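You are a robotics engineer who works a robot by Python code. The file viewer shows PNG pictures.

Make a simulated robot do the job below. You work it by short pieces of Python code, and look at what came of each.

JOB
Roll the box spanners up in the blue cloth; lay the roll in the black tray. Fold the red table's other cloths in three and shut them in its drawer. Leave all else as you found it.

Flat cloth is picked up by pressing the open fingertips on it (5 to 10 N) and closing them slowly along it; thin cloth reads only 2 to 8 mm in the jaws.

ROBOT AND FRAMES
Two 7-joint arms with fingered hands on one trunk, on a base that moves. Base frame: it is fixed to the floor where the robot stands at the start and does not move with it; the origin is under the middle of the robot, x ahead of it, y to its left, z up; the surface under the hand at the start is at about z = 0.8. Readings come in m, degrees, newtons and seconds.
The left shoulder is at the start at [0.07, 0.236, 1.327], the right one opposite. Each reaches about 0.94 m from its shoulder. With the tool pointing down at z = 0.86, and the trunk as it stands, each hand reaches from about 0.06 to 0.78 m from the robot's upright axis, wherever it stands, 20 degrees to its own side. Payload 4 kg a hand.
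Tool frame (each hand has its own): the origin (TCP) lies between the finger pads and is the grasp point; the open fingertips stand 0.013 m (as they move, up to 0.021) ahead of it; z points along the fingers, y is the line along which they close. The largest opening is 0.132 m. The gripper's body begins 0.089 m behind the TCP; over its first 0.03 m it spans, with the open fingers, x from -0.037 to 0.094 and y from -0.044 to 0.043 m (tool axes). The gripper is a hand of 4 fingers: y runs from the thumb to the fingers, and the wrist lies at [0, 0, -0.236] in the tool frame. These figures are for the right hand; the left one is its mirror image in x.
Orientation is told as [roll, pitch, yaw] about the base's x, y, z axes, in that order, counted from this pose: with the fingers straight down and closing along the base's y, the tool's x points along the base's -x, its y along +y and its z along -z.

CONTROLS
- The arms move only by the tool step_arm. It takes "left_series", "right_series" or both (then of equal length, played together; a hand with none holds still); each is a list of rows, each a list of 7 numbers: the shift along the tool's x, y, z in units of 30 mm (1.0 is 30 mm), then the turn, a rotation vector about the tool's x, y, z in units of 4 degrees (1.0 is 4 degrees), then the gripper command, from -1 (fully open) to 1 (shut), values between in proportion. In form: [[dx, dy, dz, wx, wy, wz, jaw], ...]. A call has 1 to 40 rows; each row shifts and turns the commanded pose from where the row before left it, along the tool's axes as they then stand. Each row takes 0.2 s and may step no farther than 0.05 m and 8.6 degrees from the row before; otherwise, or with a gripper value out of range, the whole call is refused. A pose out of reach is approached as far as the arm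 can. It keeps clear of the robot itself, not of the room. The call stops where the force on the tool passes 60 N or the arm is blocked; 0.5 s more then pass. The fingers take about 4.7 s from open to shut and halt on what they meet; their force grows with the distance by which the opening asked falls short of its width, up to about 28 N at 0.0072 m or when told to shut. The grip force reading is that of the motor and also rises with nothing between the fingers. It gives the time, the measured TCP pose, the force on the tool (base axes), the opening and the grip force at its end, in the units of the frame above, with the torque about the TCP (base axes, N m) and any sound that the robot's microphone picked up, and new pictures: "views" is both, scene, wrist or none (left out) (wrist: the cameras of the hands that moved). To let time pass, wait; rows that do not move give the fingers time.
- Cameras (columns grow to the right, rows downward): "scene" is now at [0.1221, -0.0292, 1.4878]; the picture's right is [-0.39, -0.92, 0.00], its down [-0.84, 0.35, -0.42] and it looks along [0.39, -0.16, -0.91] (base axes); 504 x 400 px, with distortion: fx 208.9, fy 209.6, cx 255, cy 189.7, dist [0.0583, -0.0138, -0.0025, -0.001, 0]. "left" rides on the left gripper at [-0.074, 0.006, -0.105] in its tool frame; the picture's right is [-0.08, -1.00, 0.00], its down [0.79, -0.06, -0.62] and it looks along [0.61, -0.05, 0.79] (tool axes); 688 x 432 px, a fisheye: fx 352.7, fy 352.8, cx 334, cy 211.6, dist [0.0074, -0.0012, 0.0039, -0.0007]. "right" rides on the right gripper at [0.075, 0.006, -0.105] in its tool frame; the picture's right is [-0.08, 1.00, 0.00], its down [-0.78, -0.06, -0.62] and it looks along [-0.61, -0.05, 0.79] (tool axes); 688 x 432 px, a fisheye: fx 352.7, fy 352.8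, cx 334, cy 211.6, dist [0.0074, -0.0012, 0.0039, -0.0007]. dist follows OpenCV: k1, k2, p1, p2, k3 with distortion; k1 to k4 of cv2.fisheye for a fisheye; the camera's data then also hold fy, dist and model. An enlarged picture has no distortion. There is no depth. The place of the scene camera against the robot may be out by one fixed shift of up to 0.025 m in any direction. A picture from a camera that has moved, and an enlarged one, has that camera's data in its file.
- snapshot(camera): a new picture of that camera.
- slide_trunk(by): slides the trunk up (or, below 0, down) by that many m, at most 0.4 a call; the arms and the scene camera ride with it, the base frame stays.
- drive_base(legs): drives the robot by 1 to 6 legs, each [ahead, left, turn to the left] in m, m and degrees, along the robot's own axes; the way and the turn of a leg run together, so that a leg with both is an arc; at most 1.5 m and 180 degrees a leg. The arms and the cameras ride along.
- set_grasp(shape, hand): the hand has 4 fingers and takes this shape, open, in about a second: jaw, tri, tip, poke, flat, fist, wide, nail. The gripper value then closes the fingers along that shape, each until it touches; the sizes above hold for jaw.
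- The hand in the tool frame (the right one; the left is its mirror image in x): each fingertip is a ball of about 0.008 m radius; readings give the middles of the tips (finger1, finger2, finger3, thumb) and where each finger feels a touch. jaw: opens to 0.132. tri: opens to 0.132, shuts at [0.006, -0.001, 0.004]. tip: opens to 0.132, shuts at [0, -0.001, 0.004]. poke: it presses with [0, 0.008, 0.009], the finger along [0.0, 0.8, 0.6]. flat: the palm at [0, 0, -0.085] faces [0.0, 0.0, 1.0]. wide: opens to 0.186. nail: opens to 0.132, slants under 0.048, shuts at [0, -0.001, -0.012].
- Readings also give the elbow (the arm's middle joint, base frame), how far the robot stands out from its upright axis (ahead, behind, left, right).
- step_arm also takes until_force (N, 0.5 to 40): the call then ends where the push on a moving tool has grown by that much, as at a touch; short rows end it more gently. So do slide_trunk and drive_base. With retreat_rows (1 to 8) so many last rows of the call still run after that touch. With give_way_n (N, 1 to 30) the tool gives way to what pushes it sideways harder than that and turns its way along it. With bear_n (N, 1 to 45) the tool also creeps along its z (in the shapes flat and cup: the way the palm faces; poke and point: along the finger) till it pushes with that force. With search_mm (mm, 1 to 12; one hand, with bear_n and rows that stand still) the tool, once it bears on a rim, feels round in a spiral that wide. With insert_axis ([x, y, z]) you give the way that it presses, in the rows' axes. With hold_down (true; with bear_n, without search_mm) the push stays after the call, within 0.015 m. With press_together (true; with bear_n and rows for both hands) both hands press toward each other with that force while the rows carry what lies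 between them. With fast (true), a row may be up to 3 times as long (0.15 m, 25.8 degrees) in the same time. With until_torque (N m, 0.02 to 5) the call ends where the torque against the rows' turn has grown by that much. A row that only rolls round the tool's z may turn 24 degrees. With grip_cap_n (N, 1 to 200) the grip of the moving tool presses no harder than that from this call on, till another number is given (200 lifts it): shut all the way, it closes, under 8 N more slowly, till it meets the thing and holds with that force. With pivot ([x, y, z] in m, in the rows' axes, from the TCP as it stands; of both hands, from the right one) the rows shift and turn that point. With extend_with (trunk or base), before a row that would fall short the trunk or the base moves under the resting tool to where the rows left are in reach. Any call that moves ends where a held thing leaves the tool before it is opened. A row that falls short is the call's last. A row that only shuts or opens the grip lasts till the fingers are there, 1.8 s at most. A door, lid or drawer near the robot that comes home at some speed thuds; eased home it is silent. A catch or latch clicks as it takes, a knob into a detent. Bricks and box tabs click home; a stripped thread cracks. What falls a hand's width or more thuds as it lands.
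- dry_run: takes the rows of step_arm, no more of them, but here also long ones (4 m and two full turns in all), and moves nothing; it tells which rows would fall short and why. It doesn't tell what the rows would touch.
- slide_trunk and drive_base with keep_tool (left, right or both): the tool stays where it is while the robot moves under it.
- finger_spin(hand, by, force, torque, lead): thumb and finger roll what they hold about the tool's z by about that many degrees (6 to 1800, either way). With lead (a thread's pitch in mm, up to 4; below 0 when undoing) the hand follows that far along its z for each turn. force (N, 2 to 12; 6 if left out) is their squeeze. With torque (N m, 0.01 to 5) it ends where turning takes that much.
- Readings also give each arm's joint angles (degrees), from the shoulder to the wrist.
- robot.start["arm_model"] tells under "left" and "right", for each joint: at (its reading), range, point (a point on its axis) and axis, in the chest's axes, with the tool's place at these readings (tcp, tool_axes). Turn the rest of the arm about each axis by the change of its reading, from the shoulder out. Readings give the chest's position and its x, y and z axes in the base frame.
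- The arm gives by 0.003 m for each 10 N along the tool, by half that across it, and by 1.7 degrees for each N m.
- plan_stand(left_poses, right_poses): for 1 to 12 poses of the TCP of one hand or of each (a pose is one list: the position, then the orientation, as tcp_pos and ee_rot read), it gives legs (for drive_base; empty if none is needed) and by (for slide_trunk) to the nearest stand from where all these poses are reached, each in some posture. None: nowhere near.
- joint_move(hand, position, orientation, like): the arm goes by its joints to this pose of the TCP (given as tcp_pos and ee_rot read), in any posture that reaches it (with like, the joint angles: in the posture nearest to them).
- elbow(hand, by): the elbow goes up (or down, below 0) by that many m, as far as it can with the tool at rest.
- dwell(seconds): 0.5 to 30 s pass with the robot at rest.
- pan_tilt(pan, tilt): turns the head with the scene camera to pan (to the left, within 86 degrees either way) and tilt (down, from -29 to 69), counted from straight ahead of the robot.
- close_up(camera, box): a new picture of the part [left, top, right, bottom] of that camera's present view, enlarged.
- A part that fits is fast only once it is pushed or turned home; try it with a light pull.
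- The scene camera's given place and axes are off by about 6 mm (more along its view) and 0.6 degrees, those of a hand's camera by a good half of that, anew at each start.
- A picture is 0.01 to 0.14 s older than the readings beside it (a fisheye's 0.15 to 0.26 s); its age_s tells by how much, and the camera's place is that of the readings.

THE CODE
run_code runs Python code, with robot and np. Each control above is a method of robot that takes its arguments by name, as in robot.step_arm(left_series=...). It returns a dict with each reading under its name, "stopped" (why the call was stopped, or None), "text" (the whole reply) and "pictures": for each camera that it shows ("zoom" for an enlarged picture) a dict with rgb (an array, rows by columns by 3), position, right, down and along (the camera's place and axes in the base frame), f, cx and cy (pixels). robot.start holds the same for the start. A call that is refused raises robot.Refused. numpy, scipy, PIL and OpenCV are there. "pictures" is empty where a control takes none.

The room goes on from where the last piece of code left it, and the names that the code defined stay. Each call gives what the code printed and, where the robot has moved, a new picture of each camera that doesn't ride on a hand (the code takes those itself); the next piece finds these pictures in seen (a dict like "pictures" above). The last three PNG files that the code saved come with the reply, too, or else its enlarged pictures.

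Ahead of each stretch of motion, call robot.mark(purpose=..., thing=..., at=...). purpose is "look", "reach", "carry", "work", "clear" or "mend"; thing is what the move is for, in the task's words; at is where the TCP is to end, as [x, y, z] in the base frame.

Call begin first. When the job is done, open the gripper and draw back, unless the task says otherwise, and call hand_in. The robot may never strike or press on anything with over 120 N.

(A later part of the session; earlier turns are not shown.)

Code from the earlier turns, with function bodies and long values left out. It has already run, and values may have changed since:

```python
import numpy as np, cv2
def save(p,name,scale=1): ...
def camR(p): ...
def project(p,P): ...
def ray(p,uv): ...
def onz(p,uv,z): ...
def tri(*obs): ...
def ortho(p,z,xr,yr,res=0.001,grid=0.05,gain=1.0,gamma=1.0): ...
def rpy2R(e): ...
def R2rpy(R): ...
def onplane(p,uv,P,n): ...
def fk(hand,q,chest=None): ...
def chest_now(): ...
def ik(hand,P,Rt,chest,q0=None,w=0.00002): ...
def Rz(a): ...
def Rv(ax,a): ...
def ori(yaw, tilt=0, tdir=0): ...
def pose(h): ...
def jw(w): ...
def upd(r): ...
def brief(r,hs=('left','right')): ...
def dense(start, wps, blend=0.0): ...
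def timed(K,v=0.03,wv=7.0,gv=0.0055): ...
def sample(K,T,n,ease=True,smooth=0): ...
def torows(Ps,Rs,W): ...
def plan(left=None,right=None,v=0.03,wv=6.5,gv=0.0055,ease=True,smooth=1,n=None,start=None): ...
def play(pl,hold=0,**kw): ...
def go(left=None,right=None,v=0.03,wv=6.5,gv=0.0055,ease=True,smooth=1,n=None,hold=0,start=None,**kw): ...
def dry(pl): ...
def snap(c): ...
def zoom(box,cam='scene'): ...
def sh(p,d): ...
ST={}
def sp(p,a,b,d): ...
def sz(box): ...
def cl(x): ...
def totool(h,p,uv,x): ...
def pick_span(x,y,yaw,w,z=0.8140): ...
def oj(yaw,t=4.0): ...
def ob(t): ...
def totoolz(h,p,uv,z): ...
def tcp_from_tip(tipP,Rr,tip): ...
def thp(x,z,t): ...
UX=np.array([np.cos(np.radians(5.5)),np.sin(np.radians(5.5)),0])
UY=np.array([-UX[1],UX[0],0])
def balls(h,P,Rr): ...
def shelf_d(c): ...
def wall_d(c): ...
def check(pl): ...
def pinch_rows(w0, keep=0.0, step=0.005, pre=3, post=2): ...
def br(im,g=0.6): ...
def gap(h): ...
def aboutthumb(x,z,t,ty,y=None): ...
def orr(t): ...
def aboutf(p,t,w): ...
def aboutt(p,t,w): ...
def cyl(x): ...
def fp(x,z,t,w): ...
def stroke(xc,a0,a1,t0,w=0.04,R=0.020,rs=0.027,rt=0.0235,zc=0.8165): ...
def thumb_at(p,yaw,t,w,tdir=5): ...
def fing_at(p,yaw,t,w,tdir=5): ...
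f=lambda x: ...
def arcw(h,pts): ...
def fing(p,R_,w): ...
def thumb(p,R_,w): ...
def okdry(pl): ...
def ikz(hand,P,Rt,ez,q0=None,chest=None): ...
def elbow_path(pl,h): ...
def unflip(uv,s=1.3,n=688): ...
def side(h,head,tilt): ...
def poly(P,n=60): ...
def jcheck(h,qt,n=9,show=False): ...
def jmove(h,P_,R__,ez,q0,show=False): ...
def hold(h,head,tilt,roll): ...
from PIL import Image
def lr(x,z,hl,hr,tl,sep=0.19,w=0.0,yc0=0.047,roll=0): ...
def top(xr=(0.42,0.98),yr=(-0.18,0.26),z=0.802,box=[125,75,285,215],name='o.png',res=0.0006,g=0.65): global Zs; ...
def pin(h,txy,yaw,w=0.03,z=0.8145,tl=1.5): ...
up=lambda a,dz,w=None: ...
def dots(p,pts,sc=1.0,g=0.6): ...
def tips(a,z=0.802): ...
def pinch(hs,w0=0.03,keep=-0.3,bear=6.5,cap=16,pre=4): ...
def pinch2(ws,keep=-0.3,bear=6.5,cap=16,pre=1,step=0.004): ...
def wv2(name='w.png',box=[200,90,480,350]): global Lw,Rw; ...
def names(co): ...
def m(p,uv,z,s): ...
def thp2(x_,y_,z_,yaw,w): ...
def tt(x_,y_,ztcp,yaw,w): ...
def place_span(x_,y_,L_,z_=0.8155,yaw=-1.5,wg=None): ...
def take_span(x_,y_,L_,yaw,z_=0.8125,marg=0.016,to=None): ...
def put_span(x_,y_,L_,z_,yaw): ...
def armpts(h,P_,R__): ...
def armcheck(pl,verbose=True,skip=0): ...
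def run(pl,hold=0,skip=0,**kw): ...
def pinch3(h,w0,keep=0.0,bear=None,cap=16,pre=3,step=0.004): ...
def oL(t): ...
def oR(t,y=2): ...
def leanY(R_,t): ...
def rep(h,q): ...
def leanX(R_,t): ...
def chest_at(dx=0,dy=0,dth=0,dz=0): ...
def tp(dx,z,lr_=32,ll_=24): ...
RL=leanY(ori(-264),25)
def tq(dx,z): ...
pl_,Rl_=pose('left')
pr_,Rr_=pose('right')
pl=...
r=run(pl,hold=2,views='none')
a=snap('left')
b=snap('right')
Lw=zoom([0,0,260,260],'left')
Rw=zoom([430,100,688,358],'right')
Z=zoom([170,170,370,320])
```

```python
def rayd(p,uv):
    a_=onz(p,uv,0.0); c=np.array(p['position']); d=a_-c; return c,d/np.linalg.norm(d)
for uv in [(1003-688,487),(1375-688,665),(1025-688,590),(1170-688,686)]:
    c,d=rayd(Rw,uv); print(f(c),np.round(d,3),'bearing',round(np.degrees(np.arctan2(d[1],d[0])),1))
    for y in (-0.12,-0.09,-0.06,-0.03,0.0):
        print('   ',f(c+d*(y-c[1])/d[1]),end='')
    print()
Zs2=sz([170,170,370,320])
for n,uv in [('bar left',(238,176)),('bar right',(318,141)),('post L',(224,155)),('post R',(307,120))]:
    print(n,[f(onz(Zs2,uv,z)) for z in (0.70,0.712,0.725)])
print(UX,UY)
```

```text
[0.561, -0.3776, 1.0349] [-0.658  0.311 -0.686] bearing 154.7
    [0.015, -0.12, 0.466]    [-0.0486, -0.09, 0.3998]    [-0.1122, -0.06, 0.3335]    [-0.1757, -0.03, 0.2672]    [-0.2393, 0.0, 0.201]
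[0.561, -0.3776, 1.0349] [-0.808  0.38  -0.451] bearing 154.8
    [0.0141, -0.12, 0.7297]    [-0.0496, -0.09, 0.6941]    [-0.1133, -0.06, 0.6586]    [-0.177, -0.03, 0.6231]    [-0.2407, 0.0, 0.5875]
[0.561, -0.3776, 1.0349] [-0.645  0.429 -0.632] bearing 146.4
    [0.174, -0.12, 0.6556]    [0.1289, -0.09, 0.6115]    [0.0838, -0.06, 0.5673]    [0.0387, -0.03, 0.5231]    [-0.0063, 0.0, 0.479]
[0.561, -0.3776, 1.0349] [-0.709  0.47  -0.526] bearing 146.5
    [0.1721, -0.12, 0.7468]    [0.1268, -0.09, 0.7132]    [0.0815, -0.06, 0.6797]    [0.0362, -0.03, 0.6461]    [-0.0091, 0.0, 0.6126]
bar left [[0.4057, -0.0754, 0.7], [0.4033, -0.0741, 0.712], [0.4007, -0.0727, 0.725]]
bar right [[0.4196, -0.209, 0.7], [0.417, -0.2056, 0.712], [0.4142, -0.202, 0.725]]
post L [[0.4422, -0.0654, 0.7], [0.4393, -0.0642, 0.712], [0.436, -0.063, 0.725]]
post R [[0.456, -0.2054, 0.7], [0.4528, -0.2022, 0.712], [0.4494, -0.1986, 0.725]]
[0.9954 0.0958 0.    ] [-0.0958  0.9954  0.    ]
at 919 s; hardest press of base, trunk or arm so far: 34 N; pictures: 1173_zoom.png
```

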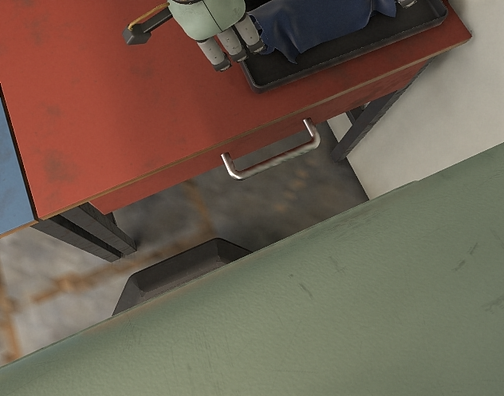

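```python
H0=np.array([0.411,-0.145,0.712])
def hd(t,yaw): return ori(yaw,t,5.3)
print(np.round(hd(40,95.3),2))
for yaw in (95.3,-84.7):
  for t in (25,40,55):
    q=np.array(ST['right_joint angles'],float); o=[]
    p0,R_0=pose('right')
    from scipy.spatial.transform import Slerp
    Ps=[p0+(np.array([0.40,-0.16,0.90])-p0)*s for s in np.linspace(0,1,8)]+[np.array([0.40,-0.16,0.90])+(H0-np.array([0.40,-0.16,0.90]))*s for s in np.linspace(0,1,6)]+[H0-UX*s for s in np.linspace(0,0.3,7)]
    for i,P_ in enumerate(Ps):
        s=min(1,i/10); R_=leanY(hd(t*s,95.3+(yaw-95.3)*s),35*max(0,1-i/8))
        q,e,ea,el=ik('right',P_,R_,chest_now(),q,w=0.00005); o.append((round(e,3),round(float(wall_d(el)),3)))
        if i in (13,20): print('   ',np.round(q),f(el))
    print(yaw,t,'maxerr',max(x[0] for x in o),'min wall',min(x[1] for x in o))
```

```text
[[ 0.09 -0.76  0.64]
 [-1.   -0.07  0.06]
 [-0.   -0.64 -0.77]]
    [  57.   42. -143.  117.   20.  -65.  -71.] [0.4294, -0.3952, 1.1607]
    [ -23.   44. -106.  106.   83.  -32. -146.] [0.1058, -0.4236, 1.0826]
95.3 25 maxerr 0.032 min wall 0.043
    [  52.   14. -146.  106.  -83.  -94.   47.] [0.4559, -0.2375, 1.0985]
    [  19.   18. -146.  102.  -53. -114.   20.] [0.2917, -0.2761, 1.0038]
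95.3 40 maxerr 0.034 min wall 0.034
    [  45.   16. -146.   98.  -69. -110.   35.] [0.4246, -0.2557, 1.0714]
    [  17.   14. -146.   93.  -47. -114.   17.] [0.2769, -0.2575, 0.996]
95.3 55 maxerr 0.039 min wall 0.029
    [  57.   42. -143.  117.   20.  -65.  108.] [0.4283, -0.3961, 1.1602]
    [ -23.   44. -106.  105.   83.  -32.   35.] [0.1058, -0.4236, 1.0826]
-84.7 25 maxerr 0.032 min wall 0.042
    [  58.   21. -146.  112.  -31.  -89.  171.] [0.4729, -0.2799, 1.1319]
    [  20.   17. -146.  105.  -28. -114.  171.] [0.2982, -0.2699, 1.0043]
-84.7 40 maxerr 0.037 min wall 0.034
    [  50.   17. -146.  104.  -28. -105.  171.] [0.4446, -0.2591, 1.0913]
    [  18.   14. -146.   97.  -25. -114.  171.] [0.2861, -0.2539, 0.9977]
-84.7 55 maxerr 0.035 min wall 0.029
at 919 s; hardest press of base, trunk or arm so far: 34 N; pictures: none, as the robot has not moved
```

```python
def oLt(t,y=5): return ori(y,t,y)
def oRt(t,y=5): return ori(y-180,t,y)
print(np.round(oLt(48),2))
A_L=(np.array([0.80,0.165,0.905]),oLt(48),0.04)
A_R=(np.array([0.62,-0.04,0.95]),ori(35,30,25),0.04)
pl=plan(left=[(np.array([0.60,0.08,0.93]),ori(50,22,5),0.04),A_L],right=[(np.array([0.585,-0.24,0.935]),leanY(ori(75,10,5),15),0.04),A_R])
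print(check(pl),armcheck(pl),okdry(pl)); print(np.round(elbow_path(pl,'right'),3))
for P_,R_ in [((0.885,0.19,0.825),oLt(48)),((0.90,0.19,0.825),oLt(52))]:
    pl2=plan(left=[(np.array([0.60,0.08,0.93]),ori(50,22,5),0.04),A_L,(np.array(P_),R_,0.04)])
    print(armcheck(pl2),okdry(pl2))
```

```text
[[-0.67 -0.09  0.74]
 [-0.06  1.    0.06]
 [-0.74 -0.   -0.67]]
rows 19 clear: shelf 0.052 wall 0.058 hands 0.099
left arm clear: shelf 0.106 wall 0.340 table 0.186 q [  99.    2. -146.   86.  -31.  -35.  -95.]
right arm clear: shelf 0.253 wall 0.002 table 0.215 q [  93.   41. -115.  125.  -52.  -37.   44.]
(np.float64(0.051998185913388485), np.float64(0.05781555328897937), np.float64(0.09918715018553491)) 0.0016738495630388775 True
[[ 0.488 -0.39   1.355]
 [ 0.482 -0.397  1.365]
 [ 0.476 -0.403  1.372]
 [ 0.476 -0.404  1.37 ]
 [ 0.478 -0.402  1.362]
 [ 0.485 -0.394  1.35 ]
 [ 0.495 -0.381  1.333]]
left arm clear: shelf 0.054 wall 0.253 table 0.106 q [  80.   -1. -146.   51.  -19.  -22. -112.]
0.054418721237127 True
left arm clear: shelf 0.059 wall 0.247 table 0.097 q [  77.   -2. -146.   46.  -17.  -24. -114.]
0.059412466316360824 True
at 919 s; hardest press of base, trunk or arm so far: 34 N; pictures: scene
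```

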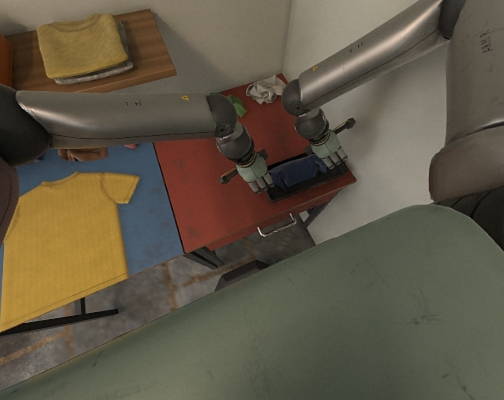

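```python
A_R=(np.array([0.66,-0.06,0.94]),leanY(ori(60,8,5),5),0.04)
pl=plan(left=[(np.array([0.60,0.08,0.93]),ori(50,22,5),0.04),A_L],right=[(np.array([0.60,-0.24,0.925]),leanY(ori(85),30),0.04),A_R])
print(np.round(elbow_path(pl,'right'),3))
robot.mark(purpose='reach',thing='grey cloth',at=A_L[0].tolist())
r=run(pl,hold=2,views='none'); brief(r)
a=snap('left'); b=snap('right')
Image.fromarray(np.vstack([br(a['rgb']),br(b['rgb'])])).save('w.png')
```

```text
[[ 0.488 -0.39   1.355]
 [ 0.503 -0.364  1.356]
 [ 0.52  -0.327  1.361]
 [ 0.53  -0.3    1.362]
 [ 0.531 -0.296  1.364]
 [ 0.532 -0.292  1.362]
 [ 0.534 -0.288  1.356]]
rows 19 clear: shelf 0.052 wall 0.058 hands 0.099
left arm clear: shelf 0.106 wall 0.340 table 0.186 q [  99.    2. -146.   86.  -31.  -35.  -95.]
right arm clear: shelf 0.147 wall 0.015 table 0.215 q [  97.   24. -115.   98.  -70.   -5.   18.]
t 923.6 stopped: None
left p [0.8003, 0.1644, 0.9052] rot [-0.2, -47.8, 5.2] F [-2.2, -0.9, -1.3] w 0.0382 gf 0.0 elb [0.489, 0.3669, 1.3039] q [88.6, 14.4, -125.5, 85.7, -35.4, -43.9, -115.5]
right p [0.6609, -0.0588, 0.9396] rot [-9.1, -0.1, 60.5] F [0.5, -0.1, 0.8] w 0.0374 gf 0.1 elb [0.533, -0.276, 1.3751] q [100.5, 23.2, -119.6, 99.8, -66.4, -3.5, 20.1]
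  | left_mean force: [-2.24, -0.93, -0.93]
  | right_mean force: [0.41, -0.08, 0.77]
  | left joints allow a turn about the tool's z of: [70.0, -320.0]
  | right joints allow a turn about the tool's z of: [160.0, -200.0]
  | hardest press of base, trunk or arm so far: 34 N
  | stops so far: 2
at 924 s; hardest press of base, trunk or arm so far: 34 N; pictures: scene, w.png
```

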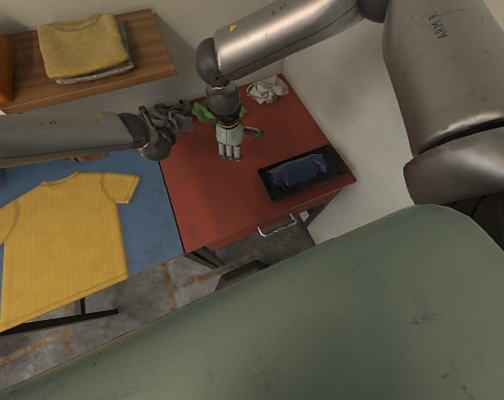

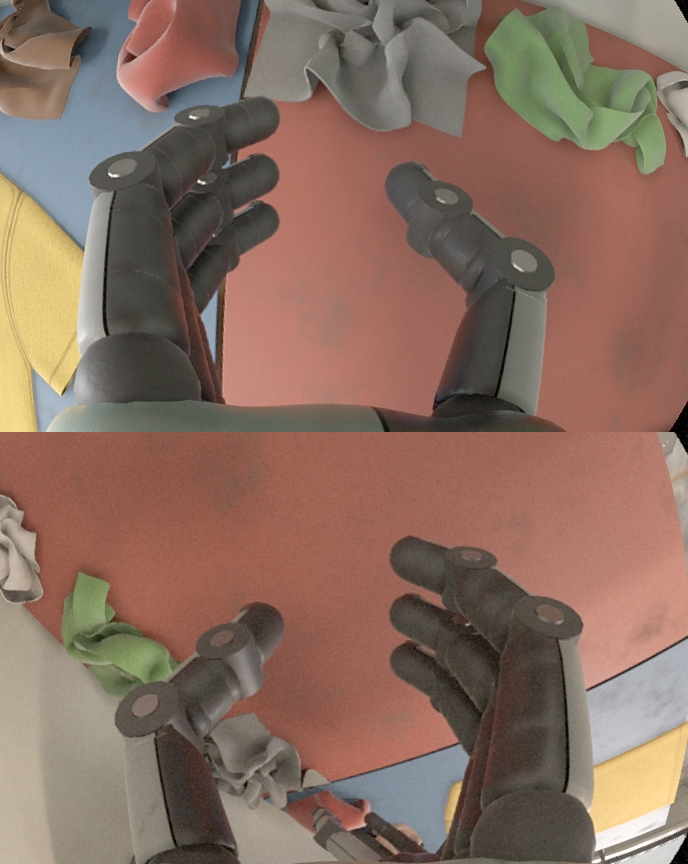

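```python
Lw=zoom([235,0,495,200],'left'); Rw=zoom([190,260,350,400],'right'); 
Image.fromarray(br(Lw['rgb'])).save('w.png'); Image.fromarray(br(Rw['rgb'])).save('w2.png')
Zs=sz([135,85,215,150]); Image.fromarray(br(Zs['rgb'])).save('z.png'); print(Lw['rgb'].shape,Rw['rgb'].shape,Zs['rgb'].shape)
```

```text
(688, 688, 3) (688, 688, 3) (396, 504, 3)
at 924 s; hardest press of base, trunk or arm so far: 34 N; pictures: w.png, w2.png, z.png
```

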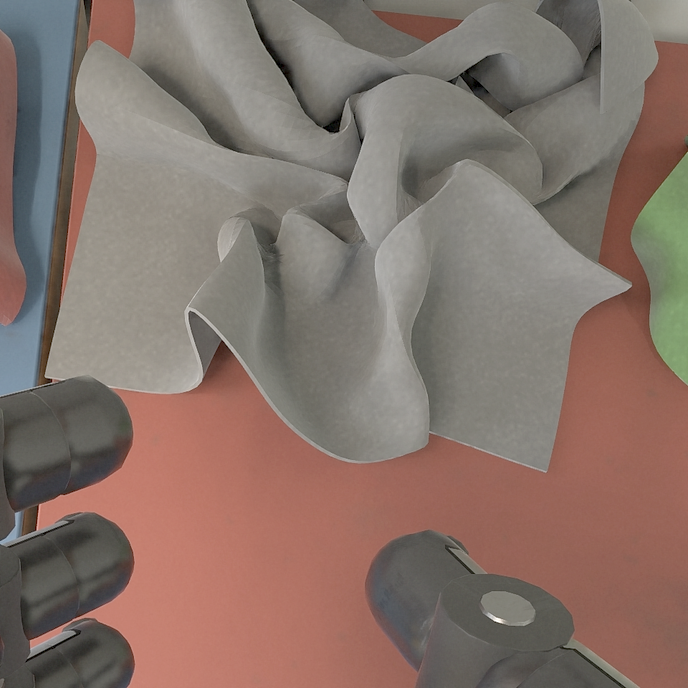

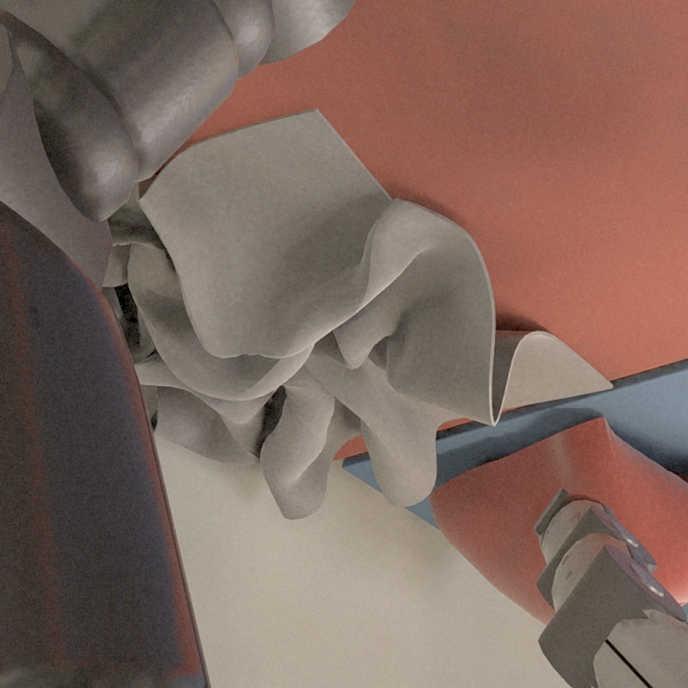

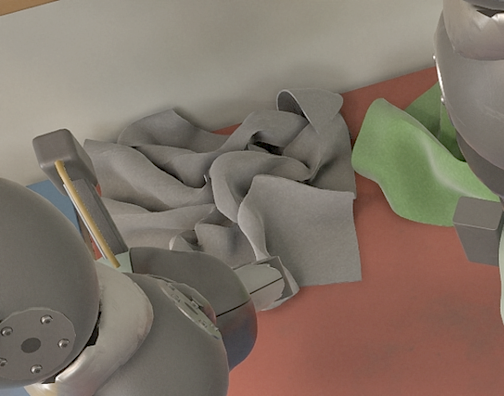

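```python
print('apex',tri((Lw,(190,310)),(Rw,(496,424))))
print('cornerL',tri((Lw,(46,377)),(Rw,(612,386))), f(onz(Lw,(46,377),0.798)))
print('cornerR',tri((Lw,(547,471)),(Rw,(317,110))), f(onz(Lw,(547,471),0.798)))
print('fold2',tri((Lw,(429,440)),(Rw,(398,200))))
print('foot',f(onz(Lw,(185,392),0.798)),'valley',f(onz(Lw,(350,461),0.80)))
print('ridge back',tri((Lw,(238,220)),(Rw,(395,392))))
```

```text
apex (array([0.8976, 0.1889, 0.8385]), [0.0023945588949946493, 0.0023945588949944746])
cornerL (array([0.8894, 0.2343, 0.8023]), [0.0021840451080070047, 0.0021840451080069423]) [0.8895, 0.2365, 0.798]
cornerR (array([0.8861, 0.0704, 0.8017]), [0.0036220536634498125, 0.00362205366344973]) [0.8843, 0.0712, 0.798]
fold2 (array([0.8872, 0.1115, 0.8063]), [0.0027403546997953826, 0.0027403546997956073])
foot [0.8918, 0.1919, 0.798] valley [0.8763, 0.1362, 0.8]
ridge back (array([0.9401, 0.1806, 0.8238]), [0.003361348198396566, 0.0033613481983964816])
at 924 s; hardest press of base, trunk or arm so far: 34 N; pictures: none, as the robot has not moved
```

```python
G=(np.array([0.904,0.183,0.828]),oLt(43,0),0.036)
robot.mark(purpose='reach',thing='grey cloth',at=G[0].tolist())
pl=plan(left=[(G[0]+np.array([-0.03,0,0.028]),G[1],0.036),G],v=0.018)
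r=run(pl,hold=1,views='none'); brief(r,('left',))
Lw=zoom([220,60,480,320],'left'); Image.fromarray(br(Lw['rgb'])).save('w.png')
```

```text
rows 10 clear: shelf 0.052 wall 0.134 hands 0.111
left arm clear: shelf 0.023 wall 0.224 table 0.121 q [  76.    2. -131.   41.  -21.  -13. -132.]
t 926.6 stopped: None
left p [0.905, 0.1823, 0.8276] rot [0.2, -43.3, -0.5] F [-2.4, -0.7, -0.9] w 0.0353 gf 0.0 elb [0.485, 0.2978, 1.2251] q [75.5, 3.0, -127.5, 42.5, -21.6, -15.5, -135.6]
  | left joints allow a turn about the tool's z of: [50.0, -300.0]
  | hardest press of base, trunk or arm so far: 34 N
  | stops so far: 2
at 927 s; hardest press of base, trunk or arm so far: 34 N; pictures: scene, w.png
```

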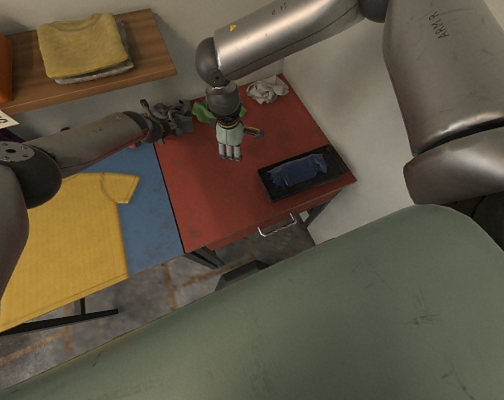

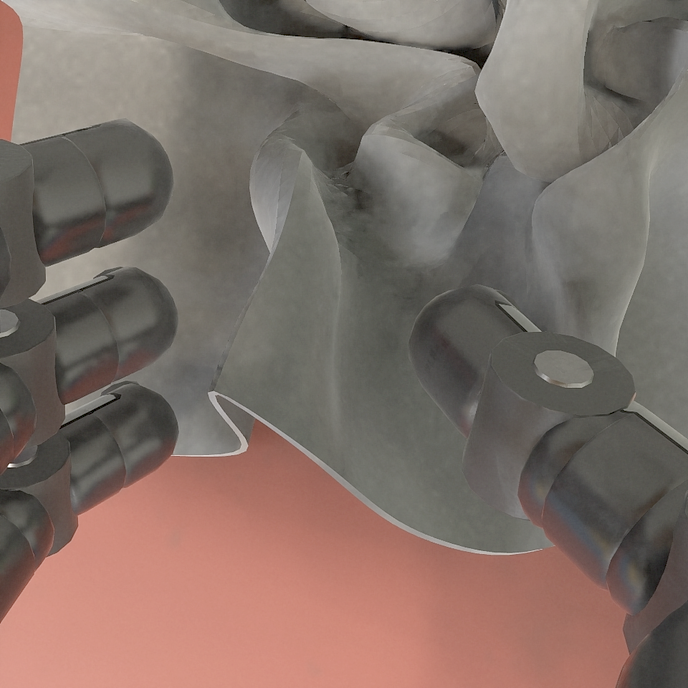

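```python
p,R_=pose('left')
pl=plan(left=[(p+np.array([0.001,0.003,-0.0025]),R_,0.0)],v=0.01)
r=run(pl,hold=2,views='none',grip_cap_n=16); brief(r,('left',)); print(gap('left'))
Lw=zoom([220,60,480,320],'left'); Image.fromarray(br(Lw['rgb'])).save('w.png')
```

```text
rows 9 clear: shelf 0.071 wall 0.132 hands 0.169
left arm clear: shelf 0.023 wall 0.222 table 0.117 q [  74.    2. -128.   40.  -21.  -14. -136.]
t 931.0 stopped: None
left p [0.9056, 0.1857, 0.8252] rot [0.3, -43.2, -0.5] F [-2.0, -0.7, -1.0] w 0.0018 gf 15.6 elb [0.485, 0.298, 1.222] q [75.1, 3.0, -127.6, 41.8, -21.2, -15.0, -135.9]
  | left_mean force: [-2.07, -0.67, -0.86]
  | right_mean force: [0.53, -0.28, 0.75]
  | left joints allow a turn about the tool's z of: [50.0, -300.0]
  | hardest press of base, trunk or arm so far: 34 N
  | stops so far: 2
0.0179
at 931 s; hardest press of base, trunk or arm so far: 34 N; pictures: scene, w.png
```

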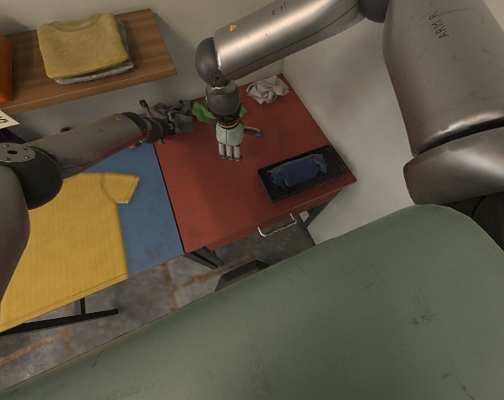

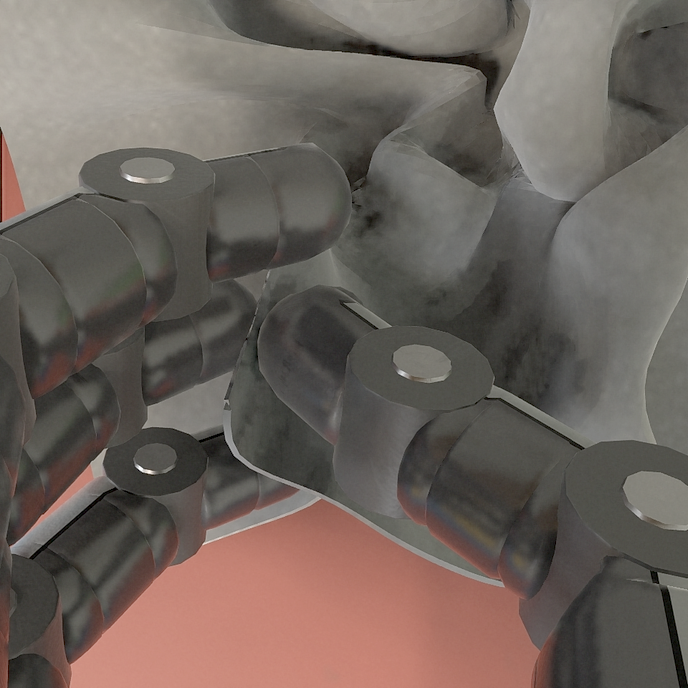

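```python
robot.mark(purpose='carry',thing='grey cloth',at=[0.50,0.10,0.90])
pl=plan(left=[(np.array([0.87,0.165,0.85]),oLt(46,0),0.0),(np.array([0.82,0.135,0.90]),oLt(52,-5),0.0)],v=0.02)
r=run(pl,hold=0,views='none'); brief(r,('left',)); print(gap('left'))
r=upd(robot.drive_base(legs=[[-0.32,0,0]])); brief(r); print(ST['robot x, y, heading'],gap('left'))
```

```text
rows 9 clear: shelf 0.058 wall 0.133 hands 0.112
left arm clear: shelf 0.024 wall 0.222 table 0.117 q [  87.   14. -129.   82.  -18.  -41. -132.]
t 934.0 stopped: None
left p [0.8206, 0.135, 0.8997] rot [0.3, -51.6, -5.0] F [-2.1, -1.2, -1.0] w 0.0 gf 16.3 elb [0.4841, 0.3749, 1.2831] q [85.0, 15.8, -125.4, 82.8, -19.2, -42.5, -135.3]
  | left joints allow a turn about the tool's z of: [60.0, -280.0]
  | hardest press of base, trunk or arm so far: 34 N
  | stops so far: 2
0.0192
t 936.6 stopped: None
left p [0.5026, 0.1078, 0.9017] rot [0.1, -52.0, -4.6] F [-2.1, -1.4, -1.2] w 0.0 gf 16.2 elb [0.1671, 0.3481, 1.2839] q [85.1, 16.0, -125.6, 83.2, -18.7, -42.9, -135.4]
right p [0.3435, -0.0866, 0.9408] rot [-9.2, -0.2, 60.7] F [0.5, -0.2, 1.0] w 0.0374 gf 0.0 elb [0.2179, -0.3041, 1.376] q [100.5, 23.2, -119.6, 99.9, -66.4, -3.6, 20.1]
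  | hardest press of base, trunk or arm so far: 34 N
  | stops so far: 2
[-0.2108, 0.0045, 5.2] 0.0192
at 937 s; hardest press of base, trunk or arm so far: 34 N; pictures: scene
```

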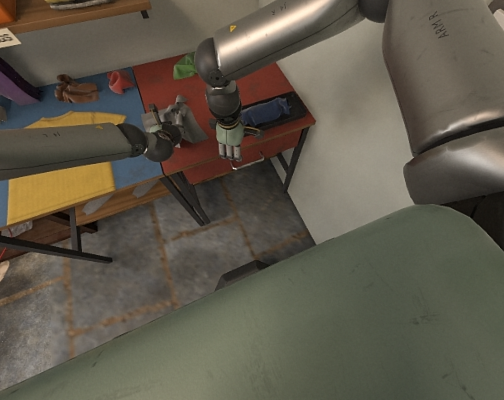

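```python
Zs=sz([190,130,290,205]); Image.fromarray(br(Zs['rgb'])).save('z.png')
Pp=np.array([0.345,-0.15,0.775]); Rh=ori(-84.7,55,5.3)
for ez in (0.98,1.0,1.03):
    qt,e,el=ikz('right',Pp,Rh,ez,[10,10,0,90,0,-40,0]); print(qt,e,el); jcheck('right',qt,show=(ez==1.0))
a=snap('left'); b=snap('right')
Image.fromarray(np.vstack([br(a['rgb']),br(b['rgb'])])).save('w.png')
```

```text
[-17.   2.  -8. 100.   8. -27.   1.] 0.0 [-0.191 -0.24   0.99 ]
shelf 0.397 wall 0.126 table -0.031 hands -0.069
[-13.  19. -26.  99.  19. -30.  17.] 0.0 [-0.154 -0.328  1.   ]
[0.3407, -0.0867, 0.942] [0.2182, -0.3039, 1.3754]
[0.2841, 0.0469, 0.9048] [0.221, -0.2982, 1.2995]
[0.2408, 0.1575, 0.9126] [0.2063, -0.2953, 1.2249]
[0.2317, 0.2304, 0.9456] [0.1747, -0.2952, 1.1556]
[0.2615, 0.255, 0.9753] [0.128, -0.2977, 1.0952]
[0.3159, 0.2256, 0.9757] [0.0683, -0.3026, 1.0469]
[0.3667, 0.1432, 0.9338] [-0.0014, -0.3096, 1.0137]
[0.3818, 0.0151, 0.8563] [-0.0775, -0.3181, 0.9976]
[0.3374, -0.1449, 0.7673] [-0.1561, -0.3276, 1.0001]
shelf 0.443 wall 0.126 table -0.043 hands -0.028
[ -1.  34. -48.  99.  30. -35.  35.] 0.0 [-0.086 -0.397  1.03 ]
shelf 0.449 wall 0.063 table -0.032 hands 0.004
at 937 s; hardest press of base, trunk or arm so far: 34 N; pictures: z.png, w.png
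```

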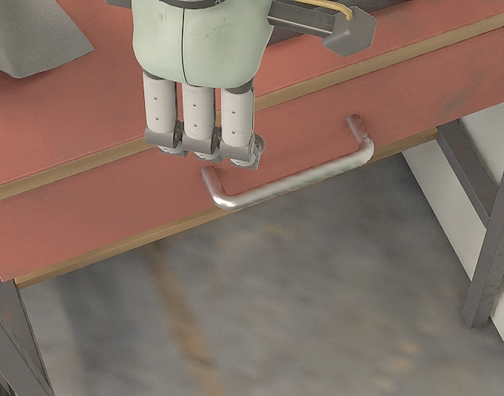

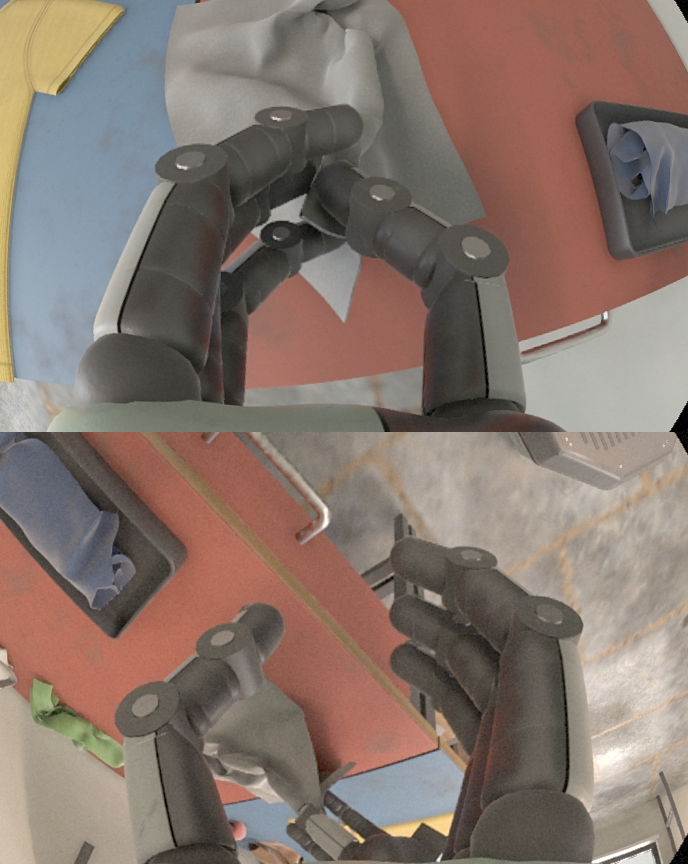

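```python
print('bar',[f(onz(Zs,uv,0.712)) for uv in [(226,202),(366,153)]], 'posts',[f(onz(Zs,uv,0.712)) for uv in [(208,170),(353,120)]])
print(tri((Zs2,(238,176)),(Zs,(226,202))),tri((Zs2,(318,141)),(Zs,(366,153))))
print(tri((Zs2,(224,155)),(Zs,(208,170))),tri((Zs2,(307,120)),(Zs,(353,120))))
SW=np.array([0.155,-0.497,1.277])
def swivel(h,P_,R_,q,ezs):
    for ez in ezs:
        q,e,el=ikz(h,np.array(P_),R_,ez,q); print('  ',ez,q,e,el,round(float(wall_d(el)),3),round(float(np.linalg.norm(el-SW)),3))
    return q
X=(np.array([0.37,-0.09,0.84]),ori(0,45,10),0.04)
pl=plan(right=[X]); print(check(pl),armcheck(pl),okdry(pl)); ep=elbow_path(pl,'right'); print(np.round(ep,3))
q=np.array(ST['right_joint angles'],float)
for P_,R__ in list(zip(pl['right'][0],pl['right'][1])): q,e,ea,el=ik('right',P_,R__,chest_now(),q,w=0.00005)
q=swivel('right',X[0],X[1],q,[1.3,1.25,1.2,1.15,1.1,1.05,1.02,1.0])
```

```text
bar [[0.3984, -0.0731, 0.712], [0.4099, -0.2027, 0.712]] posts [[0.4341, -0.0665, 0.712], [0.4463, -0.2025, 0.712]]
(array([ 0.4056, -0.0746,  0.7003]), [0.0007212156978128715, 0.0007212156978128905]) (array([ 0.4202, -0.2083,  0.696 ]), [0.0017440658971851898, 0.0017440658971851558])
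(array([ 0.4427, -0.0665,  0.6986]), [0.0009464607495500044, 0.0009464607495500077]) (array([ 0.4571, -0.2065,  0.6957]), [8.142563096321485e-05, 8.142563096321457e-05])
rows 14 clear: shelf 0.446 wall 0.319 hands 0.111
right arm clear: shelf 0.452 wall 0.043 table 0.128 q [  77.   37. -127.  107.   -9.  -57.   44.]
(np.float64(0.445875071398255), np.float64(0.31902555284207174), np.float64(0.11058625489740546)) 0.04257290255554037 True
[[ 0.219 -0.303  1.374]
 [ 0.212 -0.334  1.355]
 [ 0.2   -0.366  1.326]
 [ 0.188 -0.386  1.292]
 [ 0.18  -0.391  1.26 ]]
   1.3 [  89.   26. -144.  107.  -12.  -55.   65.] 0.0 [ 0.214 -0.326  1.3  ] 0.164 0.182
   1.25 [  78.   36. -128.  107.  -10.  -57.   45.] 0.0 [ 0.181 -0.383  1.25 ] 0.111 0.12
   1.2 [  64.   43. -111.  107.   -6.  -58.   27.] 0.0 [ 0.142 -0.416  1.2  ] 0.082 0.113
   1.15 [ 47.  46. -91. 107.  -3. -58.  10.] 0.0 [ 0.096 -0.431  1.15 ] 0.071 0.155
   1.1 [ 30.  44. -71. 107.   2. -58.  -8.] 0.0 [ 0.045 -0.428  1.1  ] 0.079 0.22
   1.05 [ 14.  37. -51. 107.   6. -58. -29.] 0.0 [-0.013 -0.402  1.05 ] 0.111 0.298
   1.02 [  5.  29. -39. 107.   9. -57. -44.] 0.0 [-0.053 -0.368  1.02 ] 0.148 0.355
   1.0 [ -1.  21. -31. 107.  11. -56. -57.] 0.0 [-0.086 -0.329  1.   ] 0.19 0.404
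at 937 s; hardest press of base, trunk or arm so far: 34 N; pictures: scene
```

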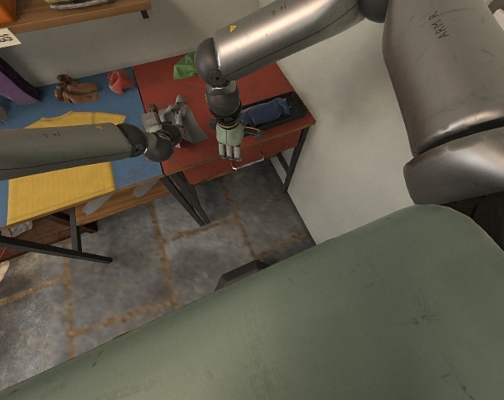

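```python
X=(np.array([0.395,-0.09,0.86]),ori(-35,42,-12),0.045)
HL=(np.array([0.53,0.12,1.12]),ori(-15,72,-15),0.0)
pl=plan(left=[HL],right=[X]); print(check(pl),armcheck(pl),okdry(pl)); print(np.round(elbow_path(pl,'right'),3))
q=np.array(ST['right_joint angles'],float)
for P_,R__ in list(zip(pl['right'][0],pl['right'][1])): q,e,ea,el=ik('right',P_,R__,chest_now(),q,w=0.00005)
q=swivel('right',X[0],X[1],q,[1.3,1.25,1.2,1.15,1.1,1.05,1.03,1.01])
Pp=np.array([0.413,-0.143,0.70]); 
for s in (-0.05,0,-0.15,-0.3,-0.35):
    q,e,ea,el=ik('right',Pp+UX*s,Rh,chest_now(),q,w=0.00005); print(np.round(q),round(e,4),f(el),round(float(wall_d(el)),3))
```

```text
rows 18 clear: shelf 0.267 wall 0.319 hands 0.111
left arm clear: shelf 0.387 wall 0.546 table 0.173 q [ 106.   28. -132.  101.    3.  -43. -151.]
right arm clear: shelf 0.452 wall 0.084 table 0.155 q [  74.   25. -109.   97.  -62.  -59.  108.]
(np.float64(0.26696715617013705), np.float64(0.3193879349813189), np.float64(0.11058625489740546)) 0.08436386245586139 True
[[ 0.219 -0.303  1.374]
 [ 0.215 -0.323  1.36 ]
 [ 0.21  -0.34   1.34 ]
 [ 0.208 -0.347  1.317]
 [ 0.207 -0.343  1.29 ]
 [ 0.206 -0.331  1.258]
 [ 0.202 -0.317  1.229]]
   1.3 [  88.   15. -131.   98.  -57.  -48.  126.] 0.0 [ 0.228 -0.256  1.3  ] 0.233 0.253
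   1.25 [  78.   23. -115.   97.  -62.  -56.  113.] 0.0 [ 0.212 -0.302  1.25 ] 0.189 0.205
   1.2 [ 67.  28. -99.  97. -62. -64. 100.] 0.0 [ 0.186 -0.333  1.2  ] 0.16 0.184
   1.15 [ 54.  32. -82.  98. -57. -72.  82.] 0.0 [ 0.15  -0.354  1.15 ] 0.143 0.191
   1.1 [ 39.  33. -68. 101. -32. -78.  47.] 0.0 [ 0.098 -0.371  1.1  ] 0.131 0.225
   1.05 [ 26.  29. -63. 101.  28. -78. -15.] 0.0 [ 0.045 -0.35   1.05 ] 0.157 0.292
   1.03 [ 22.  23. -59.  99.  47. -76. -37.] 0.0 [ 0.028 -0.323  1.03 ] 0.185 0.328
   1.01 [ 17.  16. -51.  98.  58. -71. -56.] 0.0 [ 0.004 -0.286  1.01 ] 0.224 0.372
[ -7.  14. -25.  81.  17. -18.  19.] 0.0 [-0.1244, -0.296, 0.9897] 0.227
[  1.  12. -25.  73.  14. -18.  20.] 0.0 [-0.0807, -0.2803, 0.9887] 0.238
[-21.  17. -27.  92.  23. -15.  17.] 0.0 [-0.2038, -0.3213, 1.0072] 0.209
[-40.  20. -29. 100.  31.  -4.  15.] 0.0 [-0.2988, -0.3468, 1.0592] 0.193
[-45.  21. -30. 100.  34.   2.  16.] 0.0 [-0.3234, -0.3514, 1.0795] 0.191
at 937 s; hardest press of base, trunk or arm so far: 34 N; pictures: scene
```

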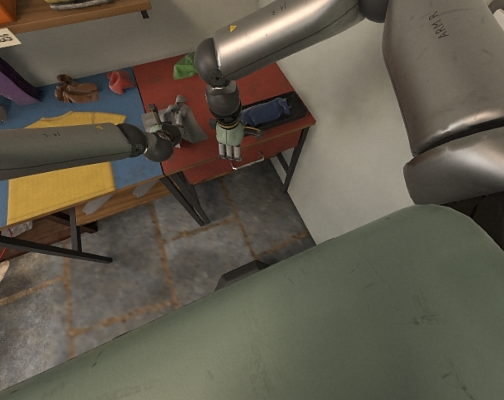

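```python
robot.mark(purpose='reach',thing='drawer',at=[0.375,-0.146,0.73])
r=run(pl,hold=0,views='none'); brief(r); print(gap('left'))
ez=ST['right_elbow'][2]
r=upd(robot.elbow(hand='right',by=float(1.02-ez))); brief(r,('right',))
Ph=np.array([0.413,-0.144,0.700]); Rh=ori(-84.7,58,5.3)
PH=(Ph-Rh[:,2]*0.055,Rh,0.05)
pl=plan(right=[(np.array([0.36,-0.125,0.80]),ori(-62,50,0),0.05),PH]); print(armcheck(pl),okdry(pl),np.round(elbow_path(pl,'right'),3))
```

```text
rows 18 clear: shelf 0.267 wall 0.319 hands 0.111
left arm clear: shelf 0.387 wall 0.546 table 0.173 q [ 106.   28. -132.  101.    3.  -43. -151.]
right arm clear: shelf 0.452 wall 0.084 table 0.155 q [  74.   25. -109.   97.  -62.  -59.  108.]
t 940.6 stopped: None
left p [0.5308, 0.1202, 1.1197] rot [-0.5, -72.1, -14.6] F [-2.5, -2.2, -1.3] w 0.0 gf 16.1 elb [0.133, 0.4171, 1.3992] q [106.2, 28.1, -132.6, 101.4, 3.7, -42.9, -150.8]
right p [0.3961, -0.0903, 0.8589] rot [19.1, -38.0, -41.7] F [0.2, 0.2, 0.4] w 0.0421 gf 0.1 elb [0.204, -0.3131, 1.234] q [74.7, 24.8, -110.0, 97.1, -63.5, -59.1, 110.4]
  | left joints allow a turn about the tool's z of: [30.0, -360.0]
  | right joints allow a turn about the tool's z of: [260.0, -310.0]
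  | hardest press of base, trunk or arm so far: 34 N
  | stops so far: 2
0.0192
t 943.3 stopped: None
right p [0.3955, -0.0899, 0.859] rot [19.1, -37.9, -41.6] F [0.1, 0.5, 0.9] w 0.0421 gf 0.0 elb [0.0561, -0.3641, 1.063] q [28.5, 31.3, -64.0, 102.2, 13.8, -79.4, 0.6]
  | right hand out of reach, approached as far as the arm can: row 1
  | hardest press of base, trunk or arm so far: 34 N
  | stops so far: 2
right arm clear: shelf 0.507 wall 0.051 table -0.015 q [  9.  33. -62.  84.  35. -28.  45.]
-0.014767364289412575 True [[ 0.056 -0.362  1.062]
 [ 0.033 -0.384  1.061]
 [-0.002 -0.399  1.053]
 [-0.029 -0.397  1.042]
 [-0.043 -0.383  1.03 ]]
at 944 s; hardest press of base, trunk or arm so far: 34 N; pictures: scene
```

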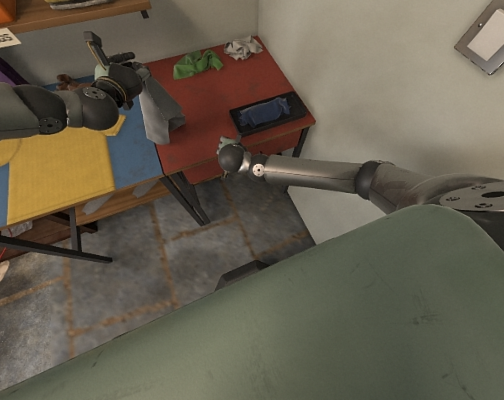

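```python
OT=np.array([0.4465,-0.1365,0.0])
def uv_(c): d=np.array(c,float)-OT; return float(d@UX),float(d@UY)
def W_(u,v,z): return OT+UX*u+UY*v+np.array([0,0,z])
def boxd(p,lo,hi): p=np.array(p); return float(np.linalg.norm(np.maximum(0,np.maximum(np.array(lo)-p,p-np.array(hi)))))
DR={'T':0.0}
def table_d(c):
    u,v=uv_(c); p=(u,v,c[2]); d=boxd(p,(0,-0.35,0.63),(0.65,2,0.80))
    T=DR['T']
    if T>0.02:
        vl,vr,zt,zf,zb=DR['vl'],DR['vr'],DR['zt'],DR['zfront'],DR['zb']
        d=min(d,boxd(p,(-T,vr-0.015,0.62),(-T+0.018,vl+0.015,zf)),boxd(p,(-T,vl,0.62),(0,vl+0.012,zt)),boxd(p,(-T,vr-0.012,0.62),(0,vr,zt)),boxd(p,(-T,vr,0.6),(0,vl,zb)))
    return d
def armcheck(pl,verbose=True,skip=0):
    out={}
    for h in pl:
        q=np.array(ST[h+'_joint angles'],float); ms=mw=mt=mh=9
        idx=list(range(0,len(pl[h][0]),2))+[len(pl[h][0])-1]
        for i in idx:
            q,e,ea,el=ik(h,pl[h][0][i],pl[h][1][i],chest_now(),q,w=0.00005)
            if i<skip: continue
            pts=fk(h,q,chest_now())[2]
            B=[(pts[3],0.06),(pts[4],0.07),(pts[5],0.055),(pts[6],0.04)]+[(pts[3]+(pts[4]-pts[3])*s,0.055) for s in (0.3,0.6,0.8)]
            for c,r_ in B: ms=min(ms,shelf_d(c)-r_); mw=min(mw,wall_d(c)-r_,np.linalg.norm(c-SW)-0.05-r_); mt=min(mt,table_d(c)-r_)
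            for c,r_ in balls(h,pl[h][0][i],pl[h][1][i]): mh=min(mh,table_d(c)-r_)
        out[h]=(ms,mw,mt)
        if verbose: print(h,'arm clear: shelf %.3f wall %.3f table %.3f'%out[h],'hand-table %.3f'%mh,'q',np.round(q),'elb',f(el))
    return min(min(v) for v in out.values())
print([(f(c),r_) for c,r_ in balls('right',np.zeros(3),np.eye(3))])
pl=plan(right=[(np.array([0.36,-0.125,0.80]),ori(-62,50,0),0.05),PH,(Ph,Rh,0.05),(Ph-UX*0.3,Rh,0.0)]); print(armcheck(pl),okdry(pl),np.round(elbow_path(pl,'right'),3))
print([uv_(p) for p in [(0.413,0.193,0),(0.475,-0.47,0),(0.4427,-0.0665,0),(0.457,-0.2065,0),(0.413,-0.141,0)]])
```

```text
[([0.075, 0.006, -0.105], 0.022), ([0.05, 0.006, -0.115], 0.022), ([0.0, 0.0, -0.11], 0.047), ([0.0, 0.0, -0.17], 0.035), ([0.0, 0.0, -0.232], 0.043), ([0.0, 0.0, -0.05], 0.04)]
right arm clear: shelf 0.507 wall 0.051 table 0.161 hand-table 0.050 q [-16.  37. -72.  93.  63. -14.  35.] elb [-0.1725, -0.4146, 1.0446]
0.0511344191260745 True [[ 0.056 -0.362  1.062]
 [ 0.03  -0.386  1.06 ]
 [-0.01  -0.4    1.05 ]
 [-0.036 -0.392  1.037]
 [-0.023 -0.355  1.022]
 [-0.066 -0.38   1.023]
 [-0.113 -0.401  1.031]
 [-0.156 -0.412  1.04 ]]
[(-0.0017645971898867208, 0.3311938800714129), (-0.003595766812030126, -0.3346962361022805), (0.002926697122620374, 0.07004194774527937), (0.0037424574064397107, -0.07068411428716485), (-0.03377707853164153, -0.001268450183224775)]
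at 944 s; hardest press of base, trunk or arm so far: 34 N; pictures: scene
```

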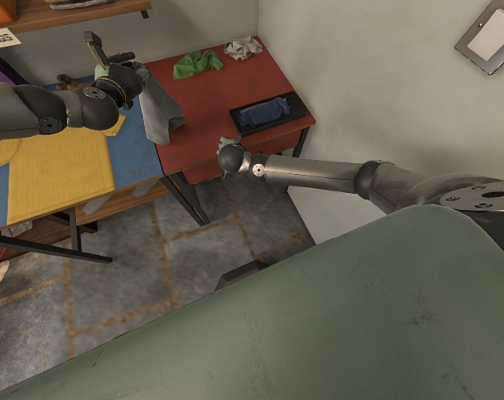

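```python
pl=plan(right=[(np.array([0.36,-0.125,0.80]),ori(-62,50,0),0.05),PH])
r=run(pl,hold=2,views='none'); brief(r,('right',))
b=snap('right'); Image.fromarray(br(b['rgb'])).save('w.png')
for P_ in [(0.4056,-0.0746,0.7),(0.4202,-0.208,0.697),(0.413,-0.141,0.698)]: print(project(b,np.array(P_)))
```

```text
rows 12 clear: shelf 0.462 wall 0.280 hands 0.207
right arm clear: shelf 0.507 wall 0.051 table 0.196 hand-table 0.080 q [  9.  33. -62.  84.  35. -28.  45.] elb [-0.0423, -0.3836, 1.0304]
t 947.0 stopped: None
right p [0.3679, -0.149, 0.7294] rot [58.0, 0.1, -84.8] F [-0.1, 0.4, 0.0] w 0.0482 gf 0.0 elb [-0.0459, -0.383, 1.0288] q [7.8, 32.9, -60.7, 84.5, 34.7, -28.0, 43.8]
  | left_mean force: [-2.37, -2.19, -1.34]
  | right_mean force: [0.08, 0.45, 0.0]
  | right joints allow a turn about the tool's z of: [180.0, -270.0]
  | hardest press of base, trunk or arm so far: 34 N
  | stops so far: 2
[316.1579 -14.7559]
[337.0822 225.6704]
[327.5432 123.2387]
at 947 s; hardest press of base, trunk or arm so far: 34 N; pictures: scene, w.png
```

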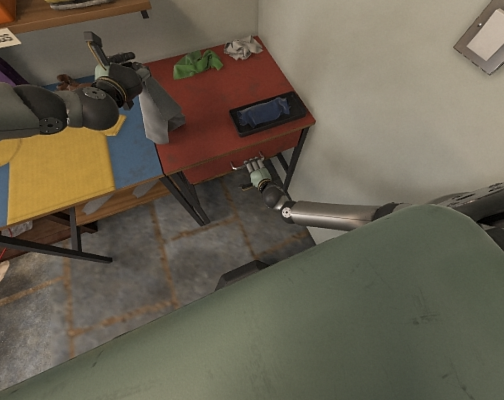

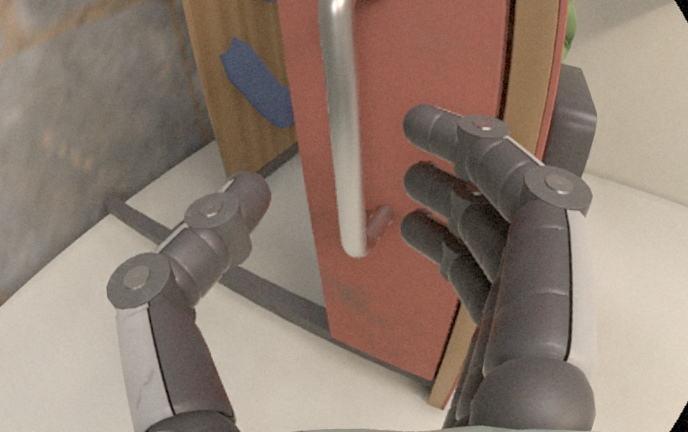

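```python
print(tri((b,(355,243)),(Zs,(366,153))), tri((b,(355,243)),(Zs2,(318,141))))
# bar line: intersect rays with plane u=const
def onu(p,uv,u):
    c,d=rayd(p,uv); s=(u-(c-OT)@UX)/(d@UX); return c+d*s
for u in (-0.042,-0.037,-0.032): print(u,[f(onu(b,uv,u)) for uv in [(338,10),(346,130),(355,240)]])
print('post',f(onu(b,(385,210),0.0)),f(onu(b,(385,210),0.005)))
print('front bottom right',f(onu(b,(332,343),0.002)),'top right',f(onu(b,(433,377),0.002)),'bottom',f(onu(b,(300,150),0.002)),'top',f(onu(b,(503,100),0.002)), 'tabletop',f(onu(b,(545,100),0.0)))
```

```text
(array([ 0.4052, -0.2016,  0.7183]), [0.0007967853471007205, 0.0007967853471006981]) (array([ 0.4148, -0.2075,  0.7133]), [0.002910163385725821, 0.0029101633857257915])
-0.042 [[0.3994, -0.0857, 0.7141], [0.4046, -0.1391, 0.7135], [0.411, -0.2057, 0.7146]]
-0.037 [[0.4044, -0.0858, 0.711], [0.4098, -0.1414, 0.7104], [0.4165, -0.2107, 0.7115]]
-0.032 [[0.4095, -0.0859, 0.7079], [0.415, -0.1436, 0.7073], [0.422, -0.2158, 0.7084]]
post [0.4536, -0.2107, 0.7132] [0.459, -0.2146, 0.7109]
front bottom right [0.4773, -0.4358, 0.6479] top right [0.4748, -0.4093, 0.7737] bottom [0.4528, -0.1815, 0.6472] top [0.4473, -0.124, 0.7754] tabletop [0.4448, -0.1189, 0.7954]
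at 947 s; hardest press of base, trunk or arm so far: 34 N; pictures: none, as the robot has not moved
```

```python
Pb=np.array([0.409,-0.141,0.711]); G=Pb+Rh[:,2]*0.004
robot.mark(purpose='reach',thing='drawer',at=G.tolist())
pl=plan(right=[(G,Rh,0.032)],v=0.015); r=run(pl,hold=0,views='none')
pl=plan(right=[(G,Rh,0.0)]); r=run(pl,hold=1,views='none',grip_cap_n=25); brief(r,('right',)); print(ST['right_fingertips'])
robot.mark(purpose='work',thing='drawer',at=(G-UX*0.3).tolist())
p,R_=pose('right')
pl=plan(right=[(p-UX*0.04,R_,0.0)],v=0.01); r=run(pl,views='none',until_force=20); brief(r,('right',))
b=snap('right'); Image.fromarray(br(b['rgb'])).save('w.png')
```

```text
rows 6 clear: shelf 0.559 wall 0.279 hands 0.387
right arm clear: shelf 0.612 wall 0.073 table 0.148 hand-table 0.037 q [ 13.  27. -60.  72.  29. -24.  47.] elb [-0.0165, -0.3496, 1.0219]
rows 8 clear: shelf 0.559 wall 0.283 hands 0.387
right arm clear: shelf 0.612 wall 0.102 table 0.148 hand-table 0.037 q [ 14.  27. -60.  72.  29. -24.  48.] elb [-0.0146, -0.3505, 1.0231]
t 952.0 stopped: None
right p [0.4133, -0.141, 0.7055] rot [58.3, -0.2, -84.7] F [-0.6, 1.0, -7.7] w 0.0061 gf 25.1 elb [-0.0171, -0.35, 1.0219] q [13.4, 27.3, -60.6, 72.1, 30.2, -24.0, 47.3]
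  | right_touch: [[0.0227, 0.005, -0.006], -, [-0.023, 0.0057, -0.0052], [-0.0001, -0.0033, -0.0065]]
  | right joints allow a turn about the tool's z of: [180.0, -290.0]
  | hardest press of base, trunk or arm so far: 34 N
  | stops so far: 2
[[0.0234, 0.0041, 0.0017], [-0.0009, 0.0059, 0.0031], [-0.0237, 0.0047, 0.0024], [-0.0002, -0.008, 0.0007]]
rows 7 clear: shelf 0.561 wall 0.283 hands 0.391
right arm clear: shelf 0.613 wall 0.090 table 0.148 hand-table 0.036 q [  9.  30. -62.  77.  34. -25.  46.] elb [-0.037, -0.3648, 1.022]
t 954.1 stopped: None
right p [0.3753, -0.1448, 0.7063] rot [58.4, -0.2, -84.7] F [2.9, 2.2, -10.3] w 0.0032 gf 25.3 elb [-0.041, -0.3651, 1.0221] q [9.0, 29.7, -61.3, 77.8, 34.6, -24.5, 44.9]
  | right_touch: [[0.0232, 0.0053, -0.0064], -, [-0.0231, 0.0059, -0.0047], [0.0002, -0.0033, -0.0052]]
  | right joints allow a turn about the tool's z of: [180.0, -280.0]
  | hardest press of base, trunk or arm so far: 34 N
  | stops so far: 2
at 954 s; hardest press of base, trunk or arm so far: 34 N; pictures: scene, w.png
```

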